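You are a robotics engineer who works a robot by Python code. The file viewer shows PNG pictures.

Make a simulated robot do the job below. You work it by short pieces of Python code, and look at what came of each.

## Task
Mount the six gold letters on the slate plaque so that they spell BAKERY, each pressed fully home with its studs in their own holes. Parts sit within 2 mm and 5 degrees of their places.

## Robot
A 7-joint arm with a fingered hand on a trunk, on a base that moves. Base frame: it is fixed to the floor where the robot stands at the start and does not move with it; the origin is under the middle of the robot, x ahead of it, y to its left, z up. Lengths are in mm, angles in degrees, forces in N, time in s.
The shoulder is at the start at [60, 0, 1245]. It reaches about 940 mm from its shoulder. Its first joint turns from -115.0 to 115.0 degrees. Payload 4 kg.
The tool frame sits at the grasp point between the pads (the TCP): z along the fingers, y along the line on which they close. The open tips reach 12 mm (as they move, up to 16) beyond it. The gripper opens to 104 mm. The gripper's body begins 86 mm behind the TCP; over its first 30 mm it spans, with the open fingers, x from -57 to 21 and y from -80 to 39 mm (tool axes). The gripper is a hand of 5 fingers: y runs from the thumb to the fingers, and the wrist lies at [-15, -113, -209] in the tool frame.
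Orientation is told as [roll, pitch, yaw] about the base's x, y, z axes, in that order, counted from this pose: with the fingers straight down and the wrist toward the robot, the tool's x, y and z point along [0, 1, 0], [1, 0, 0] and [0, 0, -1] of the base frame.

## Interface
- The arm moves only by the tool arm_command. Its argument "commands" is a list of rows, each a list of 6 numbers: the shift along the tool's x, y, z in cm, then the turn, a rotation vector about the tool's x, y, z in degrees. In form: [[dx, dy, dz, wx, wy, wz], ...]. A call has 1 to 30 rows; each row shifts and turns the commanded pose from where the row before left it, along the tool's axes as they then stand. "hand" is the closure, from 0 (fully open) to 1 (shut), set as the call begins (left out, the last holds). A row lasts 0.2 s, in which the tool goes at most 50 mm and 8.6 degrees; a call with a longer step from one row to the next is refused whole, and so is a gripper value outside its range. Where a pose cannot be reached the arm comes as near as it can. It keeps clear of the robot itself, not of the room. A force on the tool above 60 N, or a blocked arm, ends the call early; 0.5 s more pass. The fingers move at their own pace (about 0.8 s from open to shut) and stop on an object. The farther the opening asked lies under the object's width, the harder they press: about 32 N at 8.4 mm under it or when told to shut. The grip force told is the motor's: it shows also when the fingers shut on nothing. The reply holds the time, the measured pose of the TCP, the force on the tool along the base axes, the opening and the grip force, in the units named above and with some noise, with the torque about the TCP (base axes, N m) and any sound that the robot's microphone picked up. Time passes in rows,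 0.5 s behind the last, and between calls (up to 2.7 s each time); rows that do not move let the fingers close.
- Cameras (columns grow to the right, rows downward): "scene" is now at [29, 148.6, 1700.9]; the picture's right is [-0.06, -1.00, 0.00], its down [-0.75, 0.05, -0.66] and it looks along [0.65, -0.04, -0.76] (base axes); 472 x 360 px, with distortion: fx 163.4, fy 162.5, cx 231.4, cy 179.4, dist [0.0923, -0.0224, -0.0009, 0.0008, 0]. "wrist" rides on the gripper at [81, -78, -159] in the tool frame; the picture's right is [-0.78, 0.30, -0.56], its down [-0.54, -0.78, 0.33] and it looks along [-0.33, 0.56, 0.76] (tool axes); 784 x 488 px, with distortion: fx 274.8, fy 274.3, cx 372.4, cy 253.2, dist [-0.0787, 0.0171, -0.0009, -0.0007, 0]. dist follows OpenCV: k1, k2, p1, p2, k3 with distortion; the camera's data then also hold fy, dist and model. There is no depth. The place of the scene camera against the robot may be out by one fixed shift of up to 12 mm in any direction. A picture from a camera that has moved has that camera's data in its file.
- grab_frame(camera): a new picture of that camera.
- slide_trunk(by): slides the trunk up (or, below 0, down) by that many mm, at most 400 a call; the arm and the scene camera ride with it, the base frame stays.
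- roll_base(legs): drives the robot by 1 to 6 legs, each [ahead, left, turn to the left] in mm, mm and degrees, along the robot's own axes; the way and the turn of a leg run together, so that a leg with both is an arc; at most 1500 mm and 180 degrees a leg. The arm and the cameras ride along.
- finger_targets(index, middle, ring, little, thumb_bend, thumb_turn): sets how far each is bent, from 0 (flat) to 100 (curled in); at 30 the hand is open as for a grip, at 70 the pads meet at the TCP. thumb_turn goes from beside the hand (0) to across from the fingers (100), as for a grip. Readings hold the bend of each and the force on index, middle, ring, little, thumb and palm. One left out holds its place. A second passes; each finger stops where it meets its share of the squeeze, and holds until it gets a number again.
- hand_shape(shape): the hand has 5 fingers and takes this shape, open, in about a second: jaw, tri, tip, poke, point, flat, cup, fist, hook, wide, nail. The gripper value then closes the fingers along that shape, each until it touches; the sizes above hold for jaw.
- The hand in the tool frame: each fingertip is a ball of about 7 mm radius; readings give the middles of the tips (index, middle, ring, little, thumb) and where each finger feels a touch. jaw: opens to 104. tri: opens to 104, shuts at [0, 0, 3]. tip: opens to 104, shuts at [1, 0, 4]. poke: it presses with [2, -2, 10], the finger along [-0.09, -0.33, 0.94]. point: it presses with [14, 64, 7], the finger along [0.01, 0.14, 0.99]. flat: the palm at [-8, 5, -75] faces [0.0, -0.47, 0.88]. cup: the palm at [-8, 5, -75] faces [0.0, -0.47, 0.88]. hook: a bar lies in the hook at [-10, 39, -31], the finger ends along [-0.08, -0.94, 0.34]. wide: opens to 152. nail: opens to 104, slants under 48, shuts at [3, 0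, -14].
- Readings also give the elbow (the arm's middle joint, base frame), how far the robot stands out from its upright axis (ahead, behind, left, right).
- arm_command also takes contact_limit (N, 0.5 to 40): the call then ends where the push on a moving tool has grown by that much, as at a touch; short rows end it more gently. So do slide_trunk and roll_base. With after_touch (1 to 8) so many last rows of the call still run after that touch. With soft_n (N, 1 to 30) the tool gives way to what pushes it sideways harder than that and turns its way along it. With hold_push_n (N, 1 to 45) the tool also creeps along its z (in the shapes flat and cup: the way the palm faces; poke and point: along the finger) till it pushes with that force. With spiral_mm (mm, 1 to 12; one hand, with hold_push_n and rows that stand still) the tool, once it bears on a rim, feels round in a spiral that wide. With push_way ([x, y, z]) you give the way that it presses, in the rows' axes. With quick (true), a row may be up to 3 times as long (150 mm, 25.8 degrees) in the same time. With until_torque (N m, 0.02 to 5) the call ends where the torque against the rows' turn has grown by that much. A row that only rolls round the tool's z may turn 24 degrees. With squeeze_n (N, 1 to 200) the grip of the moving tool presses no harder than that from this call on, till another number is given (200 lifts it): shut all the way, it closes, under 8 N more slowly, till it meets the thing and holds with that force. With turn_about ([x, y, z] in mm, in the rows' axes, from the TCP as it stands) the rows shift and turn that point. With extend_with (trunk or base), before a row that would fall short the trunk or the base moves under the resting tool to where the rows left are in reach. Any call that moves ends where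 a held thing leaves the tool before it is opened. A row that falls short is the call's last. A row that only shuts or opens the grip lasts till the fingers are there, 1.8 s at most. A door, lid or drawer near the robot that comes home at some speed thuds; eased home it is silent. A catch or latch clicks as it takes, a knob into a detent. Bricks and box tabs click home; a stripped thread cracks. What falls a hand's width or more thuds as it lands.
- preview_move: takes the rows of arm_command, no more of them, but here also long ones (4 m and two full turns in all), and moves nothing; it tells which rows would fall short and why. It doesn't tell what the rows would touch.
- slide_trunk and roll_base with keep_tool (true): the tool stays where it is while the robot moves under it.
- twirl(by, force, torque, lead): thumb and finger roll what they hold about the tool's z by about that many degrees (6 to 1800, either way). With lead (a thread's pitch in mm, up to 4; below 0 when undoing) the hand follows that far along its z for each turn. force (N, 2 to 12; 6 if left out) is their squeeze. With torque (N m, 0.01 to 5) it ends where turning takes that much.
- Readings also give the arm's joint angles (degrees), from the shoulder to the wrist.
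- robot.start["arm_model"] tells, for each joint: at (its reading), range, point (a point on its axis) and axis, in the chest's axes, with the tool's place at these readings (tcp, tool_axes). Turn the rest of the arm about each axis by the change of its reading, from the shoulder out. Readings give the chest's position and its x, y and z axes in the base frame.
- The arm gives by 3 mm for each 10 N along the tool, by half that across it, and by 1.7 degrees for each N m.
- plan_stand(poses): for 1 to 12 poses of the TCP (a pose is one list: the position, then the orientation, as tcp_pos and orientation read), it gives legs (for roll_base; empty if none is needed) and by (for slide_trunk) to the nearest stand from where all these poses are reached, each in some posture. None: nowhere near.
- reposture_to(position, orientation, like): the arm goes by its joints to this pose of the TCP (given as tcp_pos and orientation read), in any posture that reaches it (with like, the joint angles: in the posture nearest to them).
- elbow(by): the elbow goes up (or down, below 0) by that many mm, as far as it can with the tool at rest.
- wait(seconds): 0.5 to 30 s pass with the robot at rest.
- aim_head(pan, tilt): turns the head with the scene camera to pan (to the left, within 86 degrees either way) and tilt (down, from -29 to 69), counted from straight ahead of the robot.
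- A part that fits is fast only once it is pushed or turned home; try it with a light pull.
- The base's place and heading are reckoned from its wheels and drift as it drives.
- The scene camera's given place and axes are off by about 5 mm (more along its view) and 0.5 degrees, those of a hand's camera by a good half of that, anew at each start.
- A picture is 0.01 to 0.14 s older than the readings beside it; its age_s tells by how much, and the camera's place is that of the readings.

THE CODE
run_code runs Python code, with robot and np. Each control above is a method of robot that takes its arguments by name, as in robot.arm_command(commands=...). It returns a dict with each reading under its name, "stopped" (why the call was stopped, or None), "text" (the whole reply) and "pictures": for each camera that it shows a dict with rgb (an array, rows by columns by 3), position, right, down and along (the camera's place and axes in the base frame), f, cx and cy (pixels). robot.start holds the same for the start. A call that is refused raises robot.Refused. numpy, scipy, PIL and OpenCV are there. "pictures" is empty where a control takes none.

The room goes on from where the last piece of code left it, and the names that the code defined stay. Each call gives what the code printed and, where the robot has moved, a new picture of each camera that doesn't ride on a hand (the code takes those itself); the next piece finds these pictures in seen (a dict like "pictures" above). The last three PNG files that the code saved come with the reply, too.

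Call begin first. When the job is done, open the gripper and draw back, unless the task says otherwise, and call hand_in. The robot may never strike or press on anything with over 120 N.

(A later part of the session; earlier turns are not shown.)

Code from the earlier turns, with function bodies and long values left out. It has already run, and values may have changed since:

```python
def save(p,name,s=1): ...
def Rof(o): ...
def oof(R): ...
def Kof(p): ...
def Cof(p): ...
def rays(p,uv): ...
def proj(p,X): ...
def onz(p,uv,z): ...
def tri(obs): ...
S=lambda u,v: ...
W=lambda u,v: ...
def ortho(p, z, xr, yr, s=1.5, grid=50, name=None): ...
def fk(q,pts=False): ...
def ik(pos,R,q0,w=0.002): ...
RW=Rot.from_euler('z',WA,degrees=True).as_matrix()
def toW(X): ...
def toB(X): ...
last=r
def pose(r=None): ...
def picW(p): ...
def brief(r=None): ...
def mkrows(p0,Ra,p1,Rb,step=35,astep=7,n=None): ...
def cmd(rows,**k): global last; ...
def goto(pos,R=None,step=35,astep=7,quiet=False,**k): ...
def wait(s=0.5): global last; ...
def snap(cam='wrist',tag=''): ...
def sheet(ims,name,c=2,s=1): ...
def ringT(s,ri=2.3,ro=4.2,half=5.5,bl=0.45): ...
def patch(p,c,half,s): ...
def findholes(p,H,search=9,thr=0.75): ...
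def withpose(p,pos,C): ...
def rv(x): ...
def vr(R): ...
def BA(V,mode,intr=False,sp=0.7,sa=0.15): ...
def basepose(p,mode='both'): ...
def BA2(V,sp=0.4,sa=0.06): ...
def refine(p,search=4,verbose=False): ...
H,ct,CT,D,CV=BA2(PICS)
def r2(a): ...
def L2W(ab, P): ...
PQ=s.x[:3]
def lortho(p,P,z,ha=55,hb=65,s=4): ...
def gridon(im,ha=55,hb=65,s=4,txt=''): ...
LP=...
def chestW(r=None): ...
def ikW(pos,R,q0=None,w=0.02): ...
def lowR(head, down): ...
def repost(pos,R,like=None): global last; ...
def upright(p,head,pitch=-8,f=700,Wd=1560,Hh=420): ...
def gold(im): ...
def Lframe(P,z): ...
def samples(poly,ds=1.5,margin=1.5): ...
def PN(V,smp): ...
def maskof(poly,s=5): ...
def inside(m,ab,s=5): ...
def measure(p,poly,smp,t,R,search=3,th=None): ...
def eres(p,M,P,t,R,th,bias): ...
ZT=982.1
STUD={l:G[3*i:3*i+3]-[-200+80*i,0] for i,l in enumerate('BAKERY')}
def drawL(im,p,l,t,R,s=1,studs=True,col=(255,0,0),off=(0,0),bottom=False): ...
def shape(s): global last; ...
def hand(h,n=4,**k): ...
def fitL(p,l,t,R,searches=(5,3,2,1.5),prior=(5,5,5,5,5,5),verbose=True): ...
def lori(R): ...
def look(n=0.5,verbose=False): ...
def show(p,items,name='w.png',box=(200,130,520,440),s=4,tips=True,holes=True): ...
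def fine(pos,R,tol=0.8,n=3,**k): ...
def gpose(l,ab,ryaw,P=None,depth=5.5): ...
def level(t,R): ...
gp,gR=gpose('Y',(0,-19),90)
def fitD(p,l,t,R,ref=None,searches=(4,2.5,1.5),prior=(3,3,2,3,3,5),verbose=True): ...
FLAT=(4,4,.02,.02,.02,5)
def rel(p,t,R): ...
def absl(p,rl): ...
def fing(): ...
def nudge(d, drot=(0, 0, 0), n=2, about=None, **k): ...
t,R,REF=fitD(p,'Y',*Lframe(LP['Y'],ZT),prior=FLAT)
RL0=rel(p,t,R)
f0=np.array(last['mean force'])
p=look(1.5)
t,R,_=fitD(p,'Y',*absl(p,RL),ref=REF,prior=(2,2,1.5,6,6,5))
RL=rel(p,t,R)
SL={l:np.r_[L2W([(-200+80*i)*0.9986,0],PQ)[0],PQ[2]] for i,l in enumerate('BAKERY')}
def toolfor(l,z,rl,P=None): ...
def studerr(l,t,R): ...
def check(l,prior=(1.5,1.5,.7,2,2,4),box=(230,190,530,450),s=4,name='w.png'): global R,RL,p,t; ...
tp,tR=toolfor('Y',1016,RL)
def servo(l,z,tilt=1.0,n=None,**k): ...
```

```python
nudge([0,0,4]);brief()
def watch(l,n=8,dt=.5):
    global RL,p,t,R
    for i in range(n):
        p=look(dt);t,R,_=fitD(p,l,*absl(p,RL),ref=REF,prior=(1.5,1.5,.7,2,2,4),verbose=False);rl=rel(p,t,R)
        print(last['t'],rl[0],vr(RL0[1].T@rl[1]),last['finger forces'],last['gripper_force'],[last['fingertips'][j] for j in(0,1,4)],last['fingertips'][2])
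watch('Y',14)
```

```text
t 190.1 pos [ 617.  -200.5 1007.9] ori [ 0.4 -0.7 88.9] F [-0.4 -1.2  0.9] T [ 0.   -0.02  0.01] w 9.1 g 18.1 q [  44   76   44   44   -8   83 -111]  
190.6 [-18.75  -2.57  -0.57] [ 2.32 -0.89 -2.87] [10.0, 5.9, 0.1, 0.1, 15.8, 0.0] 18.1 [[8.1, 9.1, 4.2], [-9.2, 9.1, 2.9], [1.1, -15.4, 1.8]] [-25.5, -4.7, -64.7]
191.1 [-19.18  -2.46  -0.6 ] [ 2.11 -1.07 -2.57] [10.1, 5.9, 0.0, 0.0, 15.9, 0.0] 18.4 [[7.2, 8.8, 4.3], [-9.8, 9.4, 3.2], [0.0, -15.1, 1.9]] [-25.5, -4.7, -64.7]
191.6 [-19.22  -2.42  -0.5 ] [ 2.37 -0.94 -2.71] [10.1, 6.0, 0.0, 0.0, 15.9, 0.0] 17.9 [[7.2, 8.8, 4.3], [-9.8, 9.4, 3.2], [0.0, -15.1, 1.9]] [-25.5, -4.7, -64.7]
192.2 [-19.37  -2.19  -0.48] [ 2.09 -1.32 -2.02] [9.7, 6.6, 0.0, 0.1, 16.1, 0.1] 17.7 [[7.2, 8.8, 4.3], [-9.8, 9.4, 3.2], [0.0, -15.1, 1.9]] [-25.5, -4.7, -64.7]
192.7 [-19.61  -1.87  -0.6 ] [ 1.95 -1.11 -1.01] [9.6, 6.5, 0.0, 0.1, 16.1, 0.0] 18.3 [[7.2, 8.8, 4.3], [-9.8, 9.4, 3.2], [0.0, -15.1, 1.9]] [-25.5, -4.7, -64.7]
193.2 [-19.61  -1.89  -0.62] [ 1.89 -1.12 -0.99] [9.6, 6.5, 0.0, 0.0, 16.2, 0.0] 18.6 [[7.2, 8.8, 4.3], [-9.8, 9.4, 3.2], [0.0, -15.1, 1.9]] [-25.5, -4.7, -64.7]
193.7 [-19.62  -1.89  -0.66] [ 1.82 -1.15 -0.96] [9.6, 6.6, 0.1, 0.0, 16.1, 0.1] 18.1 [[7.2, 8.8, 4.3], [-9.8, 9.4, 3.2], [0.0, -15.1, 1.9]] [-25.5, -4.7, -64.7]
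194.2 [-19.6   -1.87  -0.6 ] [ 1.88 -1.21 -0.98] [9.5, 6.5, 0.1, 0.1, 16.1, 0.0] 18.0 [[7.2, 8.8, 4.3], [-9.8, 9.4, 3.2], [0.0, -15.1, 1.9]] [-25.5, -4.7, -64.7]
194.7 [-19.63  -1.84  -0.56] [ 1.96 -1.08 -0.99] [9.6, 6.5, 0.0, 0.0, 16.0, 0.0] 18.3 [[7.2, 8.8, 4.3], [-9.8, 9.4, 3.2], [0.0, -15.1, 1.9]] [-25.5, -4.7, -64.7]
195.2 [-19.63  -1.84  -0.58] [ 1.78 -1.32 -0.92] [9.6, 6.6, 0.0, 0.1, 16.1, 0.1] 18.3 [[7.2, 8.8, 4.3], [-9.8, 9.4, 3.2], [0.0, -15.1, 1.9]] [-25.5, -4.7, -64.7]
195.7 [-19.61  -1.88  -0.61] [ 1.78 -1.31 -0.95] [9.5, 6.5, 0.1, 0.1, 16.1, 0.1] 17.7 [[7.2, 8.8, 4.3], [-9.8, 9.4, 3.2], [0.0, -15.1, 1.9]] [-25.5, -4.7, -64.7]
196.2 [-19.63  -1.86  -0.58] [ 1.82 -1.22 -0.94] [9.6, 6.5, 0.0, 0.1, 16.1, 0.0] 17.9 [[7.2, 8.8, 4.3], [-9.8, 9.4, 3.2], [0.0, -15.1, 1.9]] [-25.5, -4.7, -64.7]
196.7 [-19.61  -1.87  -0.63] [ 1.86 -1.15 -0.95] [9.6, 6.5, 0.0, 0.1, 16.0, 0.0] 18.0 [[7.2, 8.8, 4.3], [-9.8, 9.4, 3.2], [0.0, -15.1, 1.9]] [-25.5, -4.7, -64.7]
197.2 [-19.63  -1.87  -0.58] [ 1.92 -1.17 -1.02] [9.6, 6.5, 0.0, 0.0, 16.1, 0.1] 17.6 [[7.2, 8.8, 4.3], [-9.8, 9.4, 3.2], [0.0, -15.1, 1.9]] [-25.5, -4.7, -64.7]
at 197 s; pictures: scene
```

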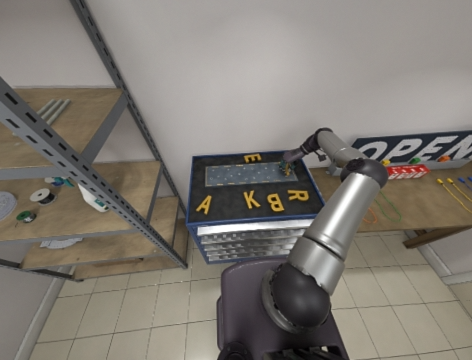

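```python
def align(l,z=1004.5,tol=.9,n=4,tilt=.5):
    for i in range(n):
        check(l);e=studerr(l,t,R)
        if np.hypot(e[:,0],e[:,1]).max()<tol and abs(t[2]-z)<1.5: return True
        servo(l,z,tilt=tilt)
    return False
ok=align('Y');print(ok)
if ok:
    nudge([0,0,-10],n=10,contact_limit=5);brief();fing();print(last['text'][:300]);check('Y')
```

```text
holes [6, 7, 8, 9, 10, 11, 13] d [-0.87  0.87  0.11  0.01  0.   -0.06] rms 0.04352951587495609
Y fit [ 635.61 -202.59 1006.92] tilt/yaw [-0.7  -1.33 -1.93] n 59 mad 0.09 sd [0.17 0.29 0.54 0.83 0.36 0.24]
in hand [-19.64  -1.84  -0.52] [ 2.01 -1.15 -1.04] 
stud tips - holes [[0.7, -2.6, 5.8], [-0.5, -2.6, 6.3], [0.1, -0.3, 4.2]] meanF [-0.09  0.28 -0.04]
servo [-0.09  1.84 -2.74] [0.36 0.66 1.62]
t 198.5 pos [ 617.5 -199.3 1004.1] ori [ 1.3 -1.5 90.1] F [ 0.4  0.3 -0.5] T [0.03 0.02 0.  ] w 9.3 g 17.5 q [  44   78   44   41   -8   86 -112]  
holes [6, 7, 8, 9, 10, 11, 13] d [-1.05 -0.44  0.61  0.05  0.   -0.02] rms 0.047875740152367945
Y fit [ 635.74 -201.34 1004.26] tilt/yaw [-0.26 -0.24 -0.48] n 58 mad 0.09 sd [0.16 0.3  0.54 0.84 0.38 0.24]
in hand [-19.67  -1.77  -0.41] [ 1.82 -1.48 -0.98] 
stud tips - holes [[-0.1, -0.1, 2.5], [-0.2, -0.2, 2.7], [-0.2, 0.2, 2.3]] meanF [ 0.1   0.12 -0.22]
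True
t 201.5 pos [ 616.5 -198.2  995.7] ori [ 1.2 -1.4 90.1] F [-0.2  0.2 -0.1] T [ 0.02 -0.02 -0.03] w 9.4 g 17.8 q [  43   78   44   41   -9   85 -112]  
tips [[7.2, 8.8, 4.3], [-9.8, 9.4, 3.2], [-25.5, -4.7, -64.7], [-36.6, -3.9, -70.3], [0.0, -15.1, 1.9]] ff [9.8, 6.4, 0.0, 0.0, 16.4, 0.1] {'touch': [[7.3, 4.8, 3.6], [-10.3, 5.0, 2.4], None, None, [-0.9, -10.1, 2.3]]}
t: 201.5
tcp_pos: [838.6, -77.0, 995.7]
orientation: [1.2, -1.4, 110.1]
ft_force: [-0.2, 0.1, -0.1]
wrist_torque: [0.03, -0.01, -0.03]
width: 9.4
gripper_force: 17.8
shape: tri
bend: [69.0, 69.0, 100.0, 100.0, 64.0, 100.0]
finger forces: [9.8, 6.4, 0.0, 0.0, 16.4, 0.1]
fingertips: [[7.2, 8.8, 4.3], 
holes [6, 7, 8, 9, 10, 11, 13] d [-0.76 -0.3  -0.04  0.04 -0.01 -0.01] rms 0.01507475892856149
Y fit [ 635.46 -200.47  995.7 ] tilt/yaw [-0.82 -1.41 -0.7 ] n 44 mad 0.08 sd [0.17 0.31 0.59 1.15 0.85 0.5 ]
in hand [-19.7   -1.75  -0.48] [ 2.86 -2.   -1.18] 
stud tips - holes [[0.2, 0.4, -5.4], [-0.1, 0.3, -4.8], [-0.0, 1.0, -7.0]] meanF [ 0.59 -0.04  0.16]
at 202 s; pictures: scene, w.png
```

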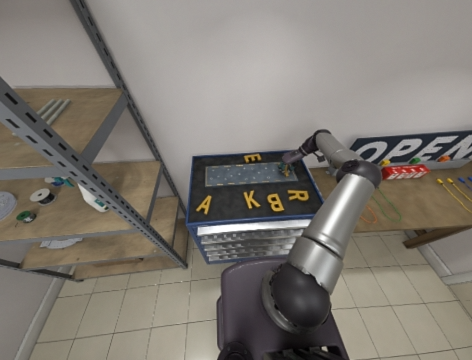

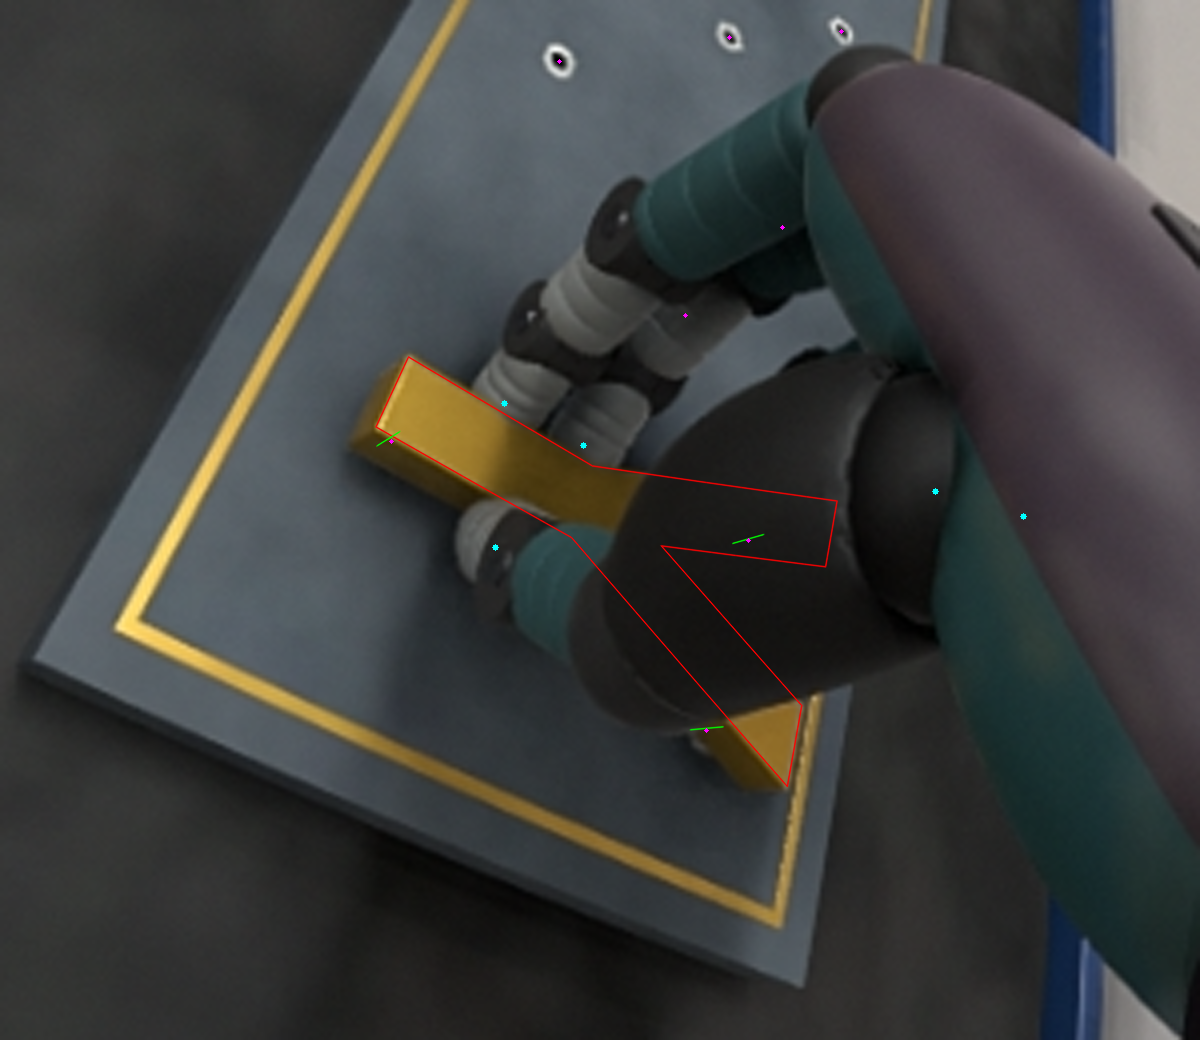

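```python
def sounds(r=None):
    r=r or last
    s=[ln for ln in r['text'].split('\n') if any(w in ln.lower() for w in('sound','click','thud','heard','crack','micro'))]
    if s:print('SOUND',s)
for i in range(6):
    nudge([0,0,-1],n=2,contact_limit=8);sounds();wait(.5);F=np.array(last['mean force'])@RW;print(pose()[0],F,last['finger forces'])
    if F[2]>7:break
check('Y')
```

```text
[ 615.26 -199.25  995.  ] [ 2.29 -1.27  0.65] [9.8, 5.1, 0.0, 0.1, 15.7, 0.0]
[ 617.27 -198.7   992.6 ] [ 0.46 -2.3   0.83] [9.2, 4.7, 0.0, 0.1, 16.4, 0.0]
[ 614.96 -197.44  994.2 ] [ 1.77 -1.93  1.6 ] [9.3, 4.8, 0.0, 0.0, 16.2, 0.0]
[ 617.   -199.14  991.2 ] [ 0.48 -0.08  2.01] [10.3, 5.7, 0.0, 0.0, 18.2, 0.0]
[ 617.27 -199.55  990.9 ] [ 2.9  -0.04  5.82] [10.6, 6.4, 0.1, 0.0, 22.9, 0.1]
[ 617.44 -199.4   990.9 ] [ 2.07 -0.67  6.27] [10.9, 5.9, 0.1, 0.0, 23.2, 0.0]
holes [6, 7, 8, 9, 10, 11, 13] d [-0.33  0.23 -0.06  0.02  0.02  0.01] rms 0.04633210319168571
Y fit [ 635.65 -200.06  991.61] tilt/yaw [-1.73 -2.08 -0.87] n 48 mad 0.09 sd [0.15 0.3  0.55 0.97 0.61 0.33]
in hand [-19.05  -1.38  -0.41] [ 3.39 -2.64 -1.62] 
stud tips - holes [[0.6, 0.3, -9.3], [0.2, 0.2, -8.1], [0.4, 1.1, -11.6]] meanF [ 2.41 -1.18  6.47]
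at 210 s; pictures: scene, w.png
```

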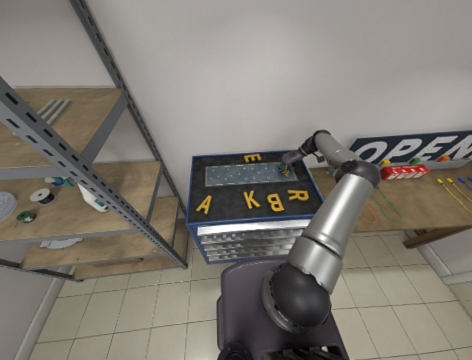

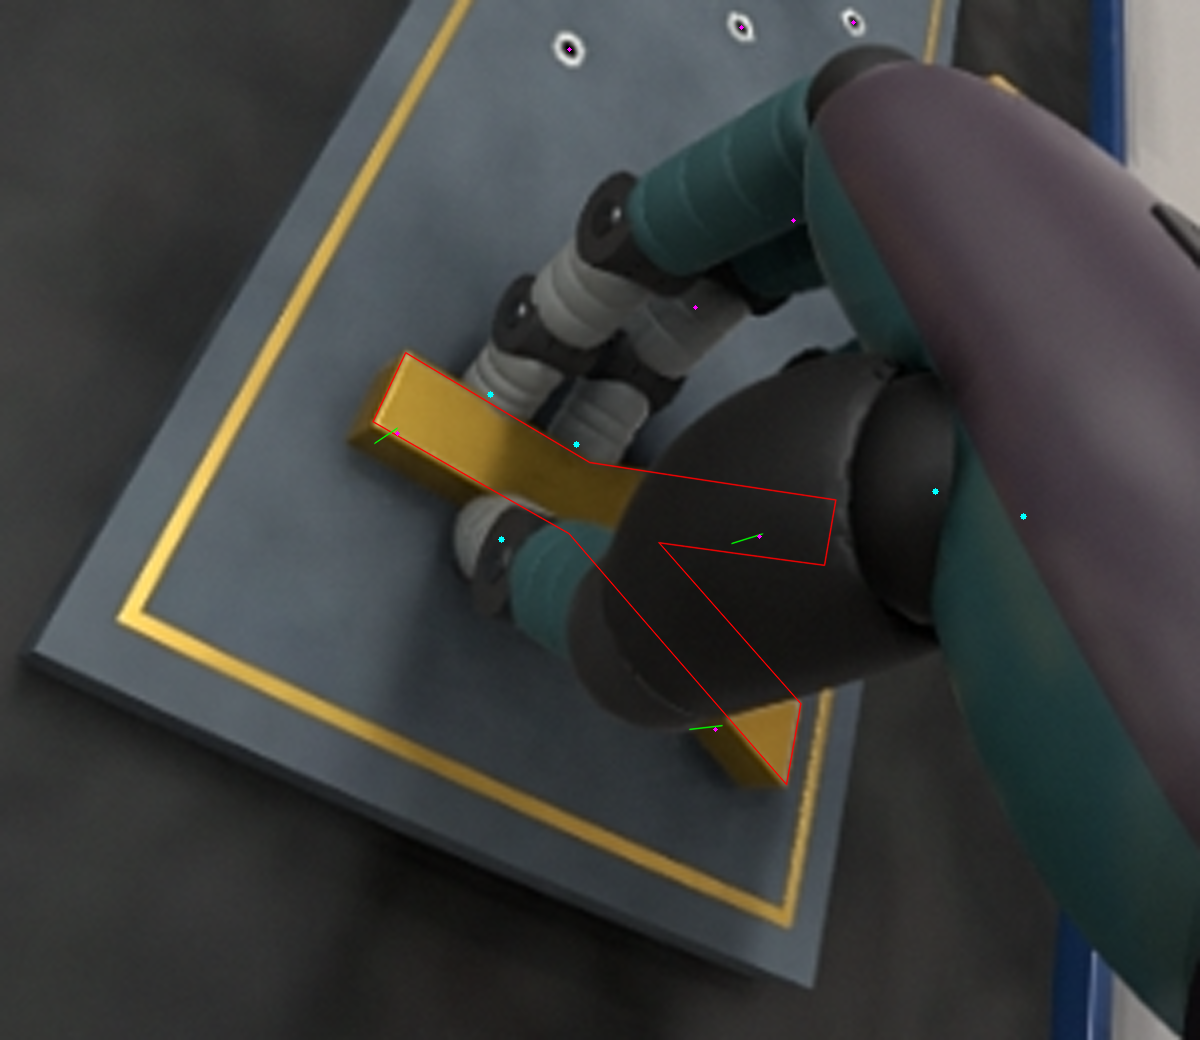

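```python
nudge([0,0,1.2],n=1)
hand(0.72,n=5);brief();fing()
nudge([0,0,25],n=5,contact_limit=4);nudge([0,0,45],n=3);brief()
def survey(l,views,z=993):
    ps_=[]
    for pos,o in views:
        goto(pos,o,step=25,quiet=True);ps_.append(look(verbose=True))
    t,R=fitL(ps_,l,*Lframe(SL[l],z),searches=(3,2,1.5));print('stud tips - holes',studerr(l,t,R).round(1).tolist())
    return ps_,t,R
ps_,t,R=survey('Y',[([680,-200,1070],[0,0,45]),([640,-290,1060],[0,0,0]),([560,-250,1050],[0,0,0])])
sheet([q['rgb'] for q in ps_],'a.png')
```

```text
t 212.3 pos [ 616.9 -198.3  993.9] ori [ 1.1 -1.1 90.3] F [-1.5 -0.6  2.6] T [-0.06  0.04 -0.02] w 29.4 g 0.1 q [  43   79   43   41   -9   85 -112]  
tips [[8.3, 22.5, 4.4], [-8.6, 21.8, 4.3], [-24.7, -6.9, -55.3], [-35.8, -9.3, -60.8], [0.1, -23.8, 3.7]] ff [0.0, 0.0, 0.1, 0.0, 2.2, 0.1] {'touch': [None, None, None, None, [3.3, -29.0, 13.7]]}
t 215.1 pos [ 613.8 -198.4 1059.2] ori [ 1.1 -1.2 90.3] F [ 0.6 -0.5 -0.5] T [ 0.03 -0.01 -0.02] w 30.8 g 0.1 q [  44   72   44   43   -7   89 -110]  
holes [2, 3, 4, 5, 6, 7, 8, 9, 10, 11, 12, 13, 14] d [-0.77  0.35 -0.65  0.04 -0.    0.02] rms 0.0314829940321662
holes [9, 11, 12, 13, 14] d [-0.34 -0.09 -0.39  0.01  0.05  0.12] rms 0.06163977131737179
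holes [7, 9, 10, 11, 12, 13, 14] d [-0.43  1.14  0.31 -0.01  0.04  0.09] rms 0.02883387024514996
Y fit [ 635.56 -201.05  991.86] tilt/yaw [ 0.1   0.1  -0.11] n 292 mad 0.08 sd [0.06 0.01 0.11 0.16 0.1  0.02]
stud tips - holes [[-0.5, 0.6, -10.0], [-0.4, 0.5, -10.1], [-0.5, 0.3, -9.8]]
at 222 s; pictures: scene, a.png
```

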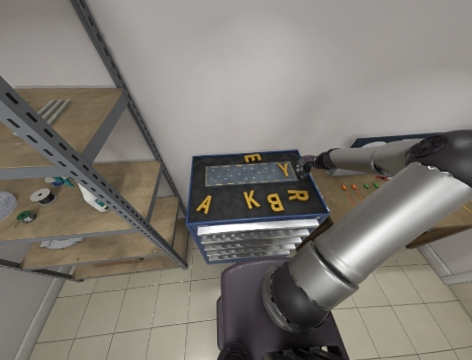

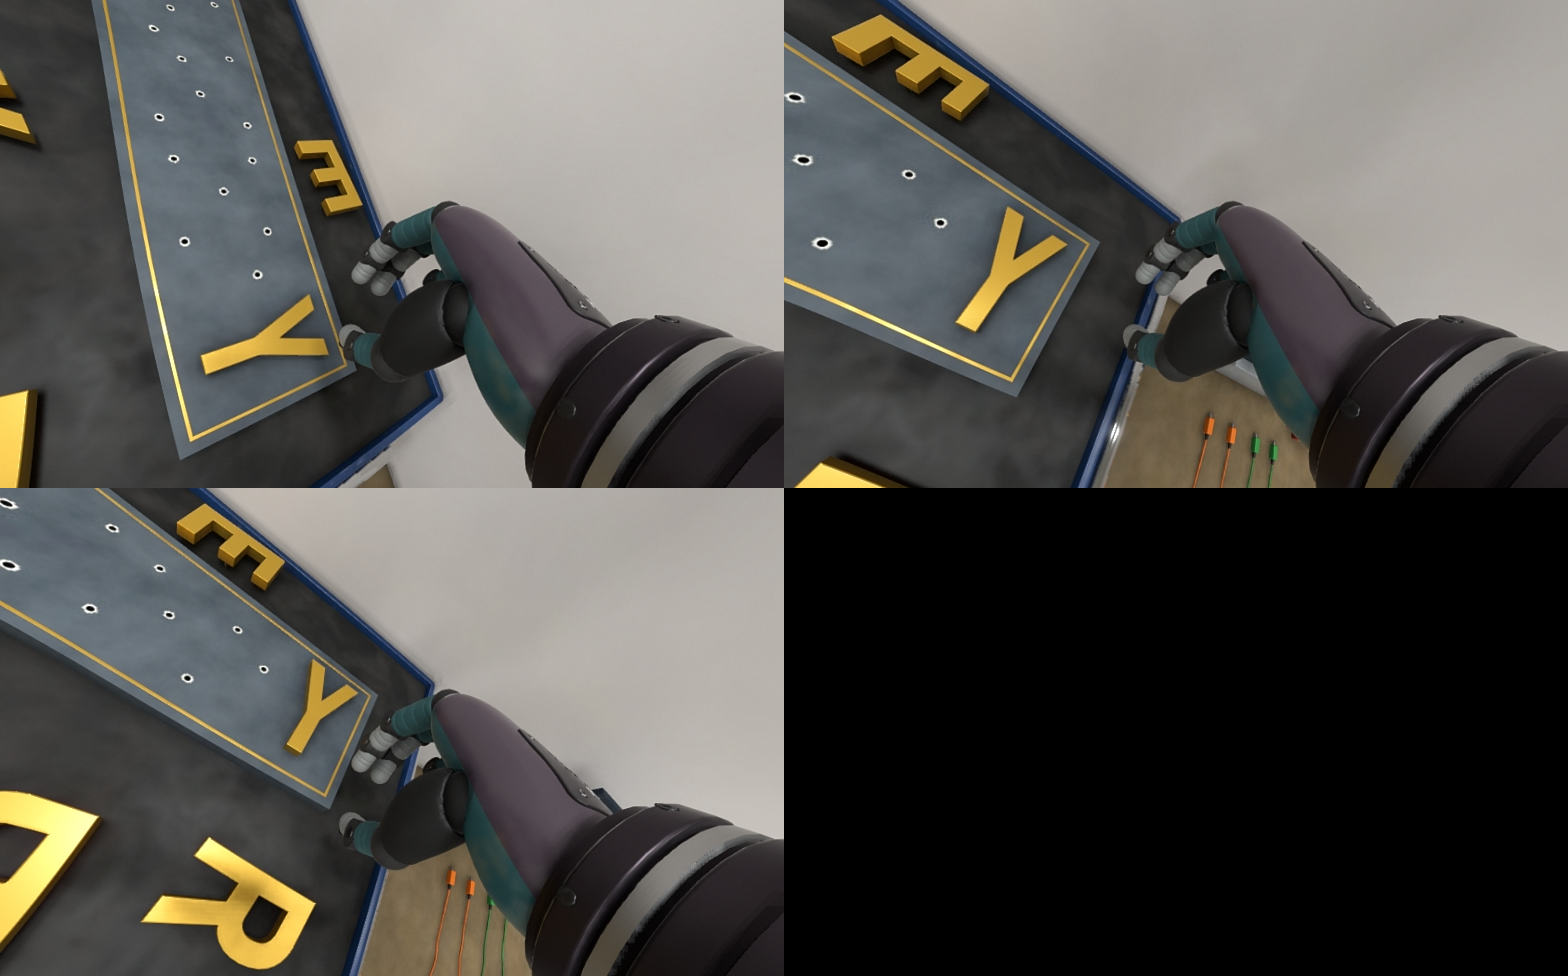

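```python
def seek(l,ps_):
    t,R=fitL(ps_,l,*Lframe(LP[l],ZT),prior=FLAT);print('  was',LP[l]);return level(t,R)
def toGrasp(l,ab,ryaw,h,depth=5.5):
    global gp,gR,p,t,R,REF,RL0,RL
    gp,gR=gpose(l,ab,ryaw,depth=depth)
    if pose()[0][2]<1060: goto([*pose()[0][:2],1075],step=15,quiet=True)
    goto(gp+[0,0,90],gR,hand=h,step=22,astep=5)
    goto(gp+[0,0,28],gR,step=6,contact_limit=5)
    for dz in(28,12,0,0):
        p=look(verbose=True);t,R,REF=fitD(p,l,*Lframe(LP[l],ZT),prior=FLAT)
        P=level(t,R)
        if len(REF)<35 or np.abs(P-LP[l]).max()>3 or last['stopped']:
            print('NOT AS EXPECTED',P,LP[l]);show(p,[(l,t,R)]);return False
        g,gR=gpose(l,ab,ryaw,P=P,depth=depth);d=g+[0,0,dz]-p['T'];dr=vr(gR@p['RT'].T);print(dz,'corr',d,dr)
        if dz==0 and np.linalg.norm(d)<.8:break
        if np.linalg.norm(d)>.8:
            r=nudge(d,dr,n=max(2,int(abs(d[2])/4)),contact_limit=4)
            if r['stopped']:brief();return False
    p=look();t,R,REF=fitD(p,l,*Lframe(LP[l],ZT),prior=FLAT);RL0=RL=rel(p,t,R);print('rel',RL0[0]);show(p,[(l,t,R)]);fing();return True
LP['R']=seek('R',ps_[2:])
toGrasp('R',(-1.6,15),90,0.35)
```

```text
R fit [ 466.12 -224.33  982.11] tilt/yaw [ -0.14   1.05 -97.76] n 157 mad 0.1 sd [0.02 0.04 0.02 0.12 0.02 0.03]
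  was [ 466.22 -224.    -97.86]
t 224.3 pos [ 465.1 -240.4 1072.5] ori [ 0.  -0.3 -7.8] F [0.1 0.3 0. ] T [ 0.06 -0.01 -0.01] w 65.8 g 0.0 q [ 72  32  38 115  13   7 -48]  
t 227.3 pos [ 465.  -239.8 1005.7] ori [ 0.1  0.3 -7.8] F [ 0.1 -0.1 -0.7] T [ 0.04  0.01 -0.02] w 65.8 g 0.1 q [ 69  43  35 115  10  -2 -50]  
holes [10, 11, 12, 13, 14] d [-0.05  0.94  0.49  0.02 -0.03 -0.01] rms 0.020084109711520057
R fit [ 466.21 -223.95  982.12] tilt/yaw [  0.    -0.01 -97.82] n 196 mad 0.15 sd [0.02 0.04 0.02 0.02 0.02 0.04]
28 corr [1.25 0.04 2.64] [-0.14 -0.43 -0.01]
holes [10, 11, 12, 13, 14] d [-1.08 -0.6   0.32 -0.03 -0.02 -0.01] rms 0.042585694866651244
R fit [ 466.18 -223.86  982.11] tilt/yaw [  0.    -0.   -97.78] n 196 mad 0.15 sd [0.02 0.04 0.02 0.02 0.02 0.04]
12 corr [ -0.79   0.87 -15.7 ] [-0.18  0.02  0.02]
holes [10, 11, 12, 13, 14] d [-0.84  1.42  0.2   0.03  0.02  0.  ] rms 0.026010340773156414
R fit [ 466.26 -223.84  982.12] tilt/yaw [  0.01  -0.   -97.71] n 185 mad 0.19 sd [0.02 0.05 0.02 0.02 0.02 0.05]
0 corr [  0.64  -0.31 -12.72] [-0.16 -0.01  0.07]
holes [11, 12, 13, 14] d [-0.33  0.69  0.05  0.01 -0.01  0.02] rms 0.017039986896228262
R fit [ 466.27 -223.76  982.12] tilt/yaw [  0.     0.   -97.64] n 176 mad 0.22 sd [0.02 0.04 0.02 0.02 0.02 0.05]
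0 corr [ 0.82  0.73 -0.35] [-0.13  0.    0.18]
R fit [ 466.43 -223.65  982.11] tilt/yaw [  0.    0.  -97.6] n 167 mad 0.16 sd [0.02 0.04 0.02 0.02 0.02 0.04]
rel [15.36 -3.2  -2.48]
tips [[9.0, 39.9, 3.6], [-9.1, 41.3, 4.4], [-24.7, -6.9, -55.3], [-35.8, -9.3, -60.8], [0.1, -42.4, 3.8]] ff [0.0, 0.0, 0.0, 0.0, 0.1, 0.0] {}
at 235 s; pictures: scene, w.png
```

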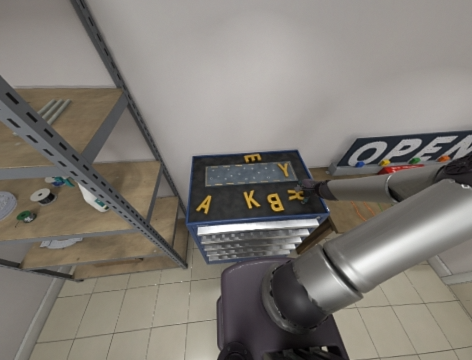

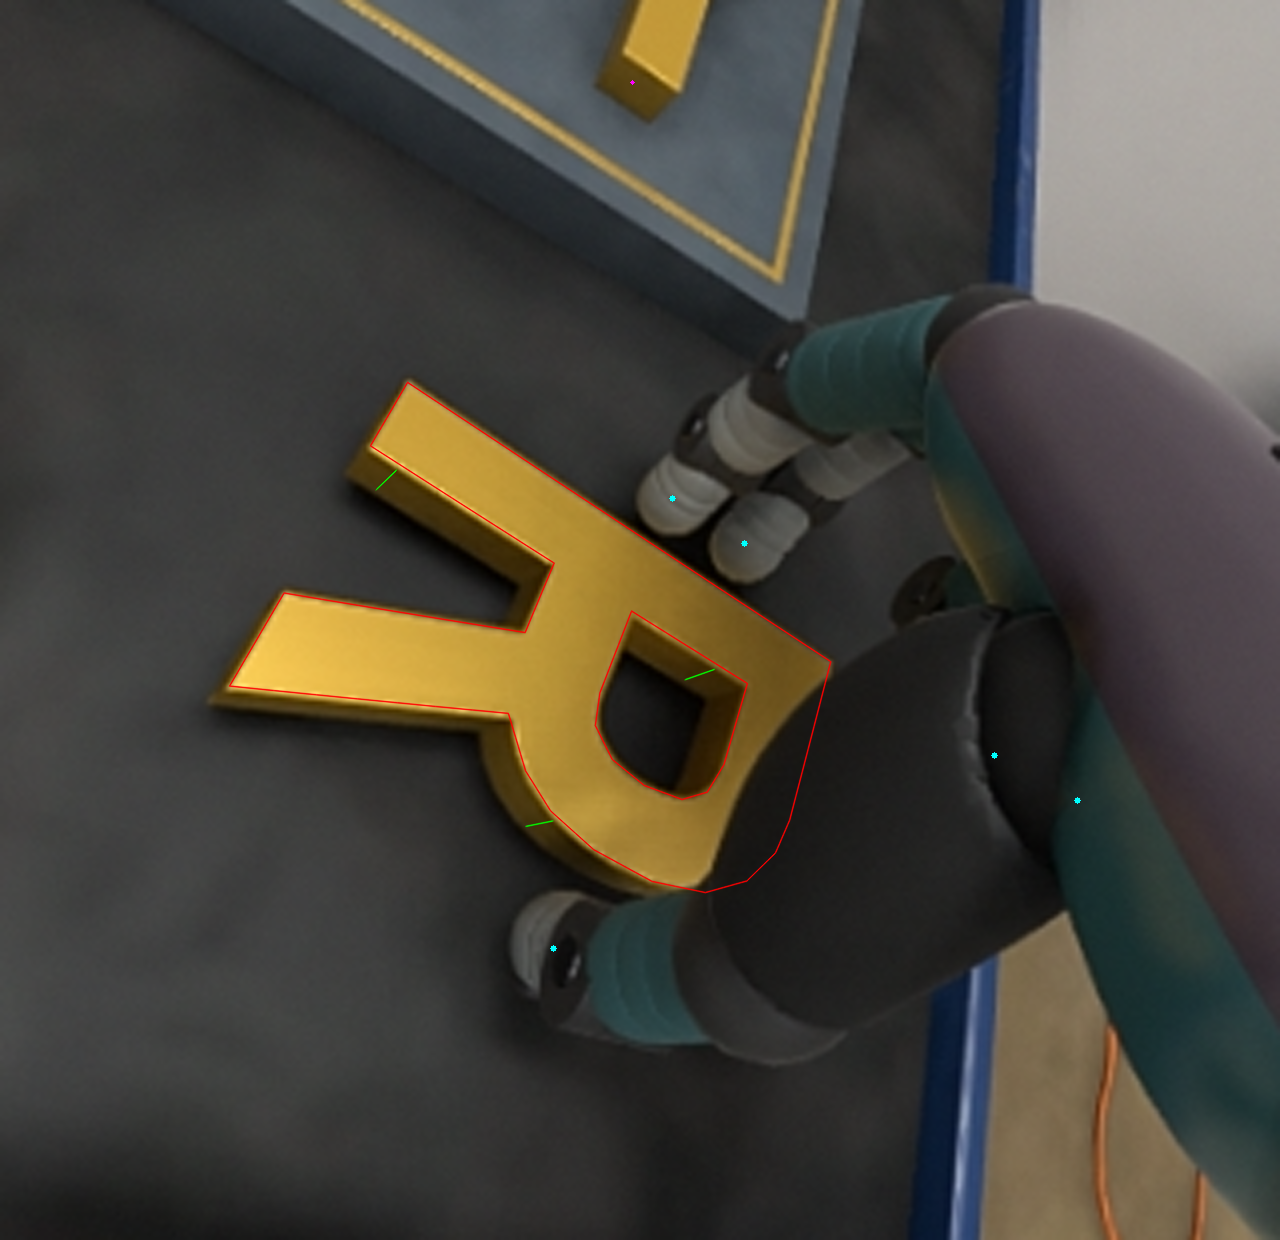

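```python
def grab(l,sq=18):
    global p,t,R,RL
    hand(1.0,n=6,squeeze_n=sq);brief();fing()
    p=look();t,R,_=fitD(p,l,*absl(p,RL0),ref=REF,searches=(6,4,2.5,1.5));RL=rel(p,t,R);print(RL[0],vr(RL0[1].T@RL[1]))
    nudge([0,0,12],n=4);nudge([0,0,45],n=5);brief();sounds();fing()
    p=look(1.0);t,R,_=fitD(p,l,*absl(p,RL),ref=REF,prior=(2,2,1.5,6,6,5),searches=(6,4,2.5,1.5));RL=rel(p,t,R);print(RL[0],vr(RL0[1].T@RL[1]))
    show(p,[(l,t,R)])
nudge([0,0,1.0]);p=look();t,R,REF=fitD(p,'R',*Lframe(LP['R'],ZT),prior=FLAT);RL0=RL=rel(p,t,R);print(RL0[0])
grab('R')
```

```text
R fit [ 466.27 -223.53  982.11] tilt/yaw [  0.     0.   -97.64] n 168 mad 0.17 sd [0.02 0.04 0.02 0.02 0.02 0.04]
[14.96 -3.13 -1.21]
t 238.1 pos [ 467.8 -238.8  981. ] ori [-0.3 -0.1 -7.8] F [ 0.2 -0.4  0.3] T [0.01 0.01 0.02] w 46.1 g 18.1 q [ 68  47  34 114   9  -6 -51]  
tips [[9.2, 30.8, 4.1], [-8.9, 31.1, 3.8], [-25.1, -6.3, -64.9], [-35.7, -7.0, -69.1], [0.8, -31.5, 2.5]] ff [8.2, 8.7, 0.1, 0.1, 16.9, 0.1] {'touch': [[8.5, 26.6, 4.0], [-8.5, 25.9, 4.5], None, None, [0.2, -26.9, 3.1]]}
R fit [ 467.26 -223.37  982.04] tilt/yaw [  0.06   0.01 -97.09] n 161 mad 0.06 sd [0.07 0.08 0.18 0.11 0.11 0.05]
[15.6  -2.23 -1.02] [-0.04  0.03  0.57]
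t 241.4 pos [ 467.9 -239.3 1037.2] ori [-0.3 -0.1 -7.8] F [-0.5  0.5 -0.8] T [-0.01 -0.03 -0.03] w 45.8 g 17.8 q [ 69  38  36 115  11   2 -48]  
tips [[9.2, 30.8, 4.1], [-8.9, 31.1, 3.8], [-25.0, -4.3, -65.8], [-37.1, -5.3, -70.8], [0.2, -31.9, 2.9]] ff [8.2, 9.0, 0.0, 0.0, 17.1, 0.1] {'touch': [[9.4, 26.9, 3.3], [-8.5, 26.2, 4.4], None, None, [0.1, -26.6, 3.0]]}
R fit [ 467.88 -223.22 1037.52] tilt/yaw [  0.37  -0.78 -97.73] n 172 mad 0.1 sd [0.08 0.09 0.2  0.14 0.13 0.07]
[15.79 -1.89 -0.31] [ 0.69  0.41 -0.06]
at 242 s; pictures: scene, w.png
```

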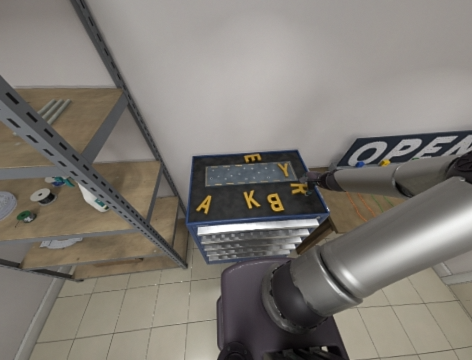

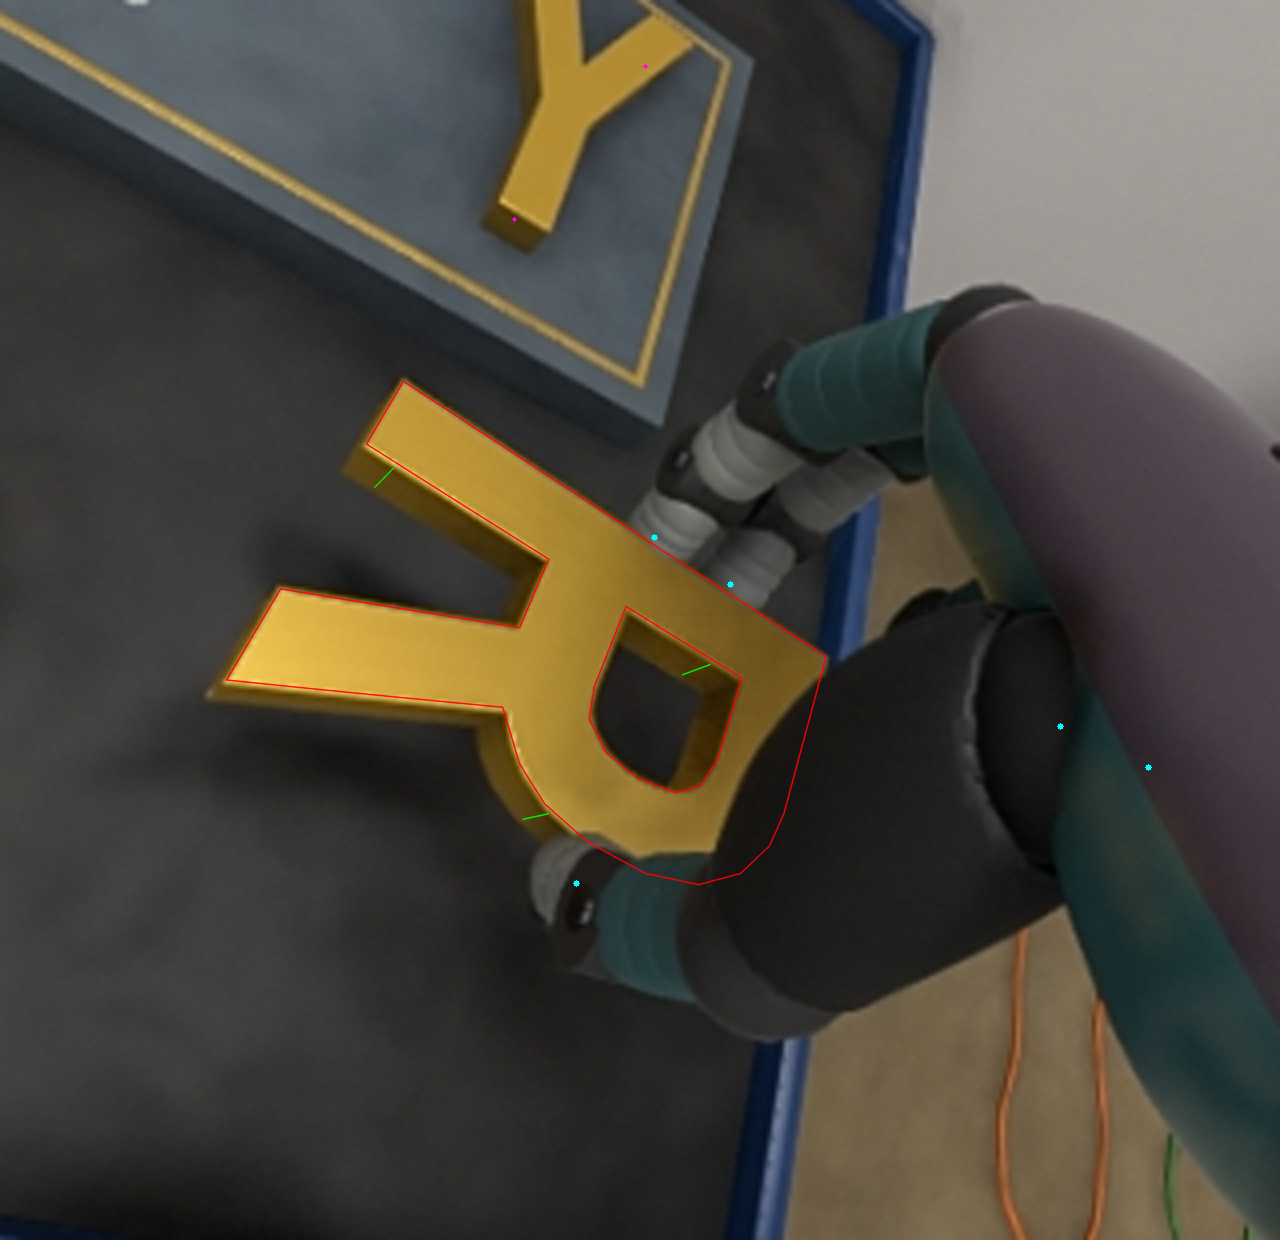

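```python
def preview(pos,R):
    p0,Ra=pose();r=robot.preview_move(commands=mkrows(p0,Ra,np.array(pos,float),R,n=12));print('preview:',r['text'][:300])
def carry(l):
    tp,tR=toolfor(l,1062,RL)
    goto([*pose()[0][:2],1065],step=12)
    preview(tp,tR)
    goto(tp,tR,step=20,astep=4);sounds()
    tp,tR=toolfor(l,1022,RL);goto(tp,tR,step=7)
    check(l);servo(l,1009,tilt=1)
carry('R');ok=align('R',tilt=.8);print(ok)
```

```text
t 243.4 pos [ 466.2 -239.5 1064.9] ori [-0.5  0.1 -7.8] F [ 0.  -1.4 -0.8] T [-0.04  0.    0.03] w 45.7 g 18.0 q [ 70  33  37 115  11   6 -47]  
preview: every row is in reach
fingertips at the last pose, as now bent (base frame): [[826.0, 37.0, 1059.0], [843.0, 43.0, 1059.0], [870.0, 16.0, 1130.0], [881.0, 19.0, 1134.0], [855.0, -20.0, 1061.0]]
t 249.1 pos [ 651.6 -119.  1063.8] ori [ 0.3  0.4 90.1] F [-0.1  0.4  0.6] T [-0.    0.02 -0.02] w 45.6 g 18.0 q [  39   73   52   45  -14   83 -100]  
t 251.1 pos [ 651.9 -119.7 1019.8] ori [ 0.3  0.3 89.5] F [ 0.3  0.5 -0.4] T [-0.   -0.01 -0.04] w 45.6 g 18.4 q [  39   77   51   45  -15   80 -102]  
holes [4, 5, 6, 7, 8, 10, 11, 12, 13, 14] d [-0.16  0.06  0.33  0.03 -0.04 -0.01] rms 0.04695527820006827
R fit [ 637.56 -120.84 1019.38] tilt/yaw [-0.06 -0.73 -0.05] n 141 mad 0.13 sd [0.1  0.11 0.26 0.21 0.15 0.08]
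in hand [15.24 -1.57  0.4 ] [1.3  0.24 0.26] 
stud tips - holes [[1.4, 0.8, 17.9], [1.3, 0.5, 17.0], [1.5, 0.7, 17.7]] meanF [ 0.27  0.28 -0.44]
servo [ -1.36  -0.66 -10.38] [ 0.06  0.73 -0.26]
t 252.5 pos [ 652.3 -121.4 1010.7] ori [ 0.9  0.3 89. ] F [ 0.6 -0.7  0. ] T [ 0.01 -0.04 -0.01] w 45.6 g 17.5 q [  38   78   51   44  -15   80 -102]  
holes [3, 4, 5, 6, 7, 8, 10, 11, 14] d [-0.01  0.43 -0.05  0.07 -0.01 -0.03] rms 0.05889875762754909
R fit [ 637.56 -122.46 1010.19] tilt/yaw [ 0.18 -0.14 -0.56] n 143 mad 0.15 sd [0.1  0.12 0.29 0.24 0.17 0.1 ]
in hand [15.18 -1.48  0.57] [1.31 0.37 0.25] 
stud tips - holes [[1.3, -1.0, 8.5], [1.2, -0.7, 8.3], [1.1, -0.9, 8.3]] meanF [-0.05  0.31 -0.7 ]
servo [-1.19  0.87 -5.71] [-0.15  0.12  0.25]
t 253.8 pos [ 651.9 -119.5 1004.9] ori [ 0.9  0.1 89.6] F [ 0.6 -0.3 -0.8] T [0.   0.   0.01] w 45.6 g 18.0 q [  38   78   51   44  -15   79 -102]  
holes [2, 3, 4, 5, 6, 7, 8, 10, 11] d [-1.04 -0.22  0.04 -0.03 -0.05  0.  ] rms 0.037675548903093097
R fit [ 635.31 -121.08 1005.12] tilt/yaw [-0.41  0.41  0.35] n 134 mad 0.11 sd [0.1  0.12 0.28 0.21 0.16 0.09]
in hand [15.42 -1.76 -0.16] [ 0.8  -0.24  0.61] 
stud tips - holes [[-1.5, 0.6, 2.9], [-1.6, -0.1, 3.4], [-1.1, 0.4, 3.4]] meanF [ 0.03  0.08 -0.41]
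servo [ 1.38 -0.29 -0.57] [ 0.33 -0.33 -0.66]
t 255.2 pos [ 653.1 -120.  1003.4] ori [ 1.1  0.2 88.7] F [ 0.7 -0.4 -0.7] T [-0.04  0.    0.  ] w 45.6 g 18.4 q [  38   78   50   44  -15   79 -102]  
holes [1, 3, 4, 5, 6, 7, 8, 10, 11] d [-0.57 -0.36  0.14 -0.07 -0.02  0.05] rms 0.03289128884644866
R fit [ 636.59 -122.66 1004.27] tilt/yaw [-0.39  0.46 -0.58] n 138 mad 0.11 sd [0.1  0.12 0.28 0.21 0.16 0.09]
in hand [15.39 -1.74 -0.12] [ 0.84 -0.19  0.57] 
stud tips - holes [[0.1, -1.4, 2.0], [0.0, -1.1, 2.6], [-0.1, -1.3, 2.5]] meanF [ 0.07  0.09 -0.59]
servo [0.01 1.28 0.28] [ 0.31 -0.37  0.27]
t 256.8 pos [ 650.5 -119.8 1003.7] ori [ 0.5 -0.4 89.2] F [-0.1  0.1  0. ] T [-0.01  0.03  0.  ] w 45.6 g 17.7 q [  39   78   51   45  -14   79 -102]  
holes [3, 4, 5, 6, 7, 8, 10, 11] d [ 0.32  0.18  0.08 -0.07 -0.03  0.03] rms 0.04001393177215082
R fit [ 635.49 -121.09 1004.36] tilt/yaw [-0.12  0.1   0.08] n 131 mad 0.11 sd [0.12 0.14 0.31 0.22 0.17 0.1 ]
in hand [15.48 -1.85 -0.39] [ 0.62 -0.43  0.73] 
stud tips - holes [[-1.1, 0.6, 2.4], [-1.2, 0.1, 2.6], [-0.9, 0.5, 2.6]] meanF [-0.22  0.12 -0.58]
servo [ 1.05 -0.39  0.15] [ 0.09 -0.08 -0.4 ]
t 258.0 pos [ 651.8 -120.  1003.4] ori [ 0.5 -0.3 88.7] F [-0.9  0.5 -0.3] T [-0.01 -0.04  0.03] w 45.4 g 17.7 q [  39   78   51   45  -14   78 -102]  
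False
at 258 s; pictures: scene, w.png
```

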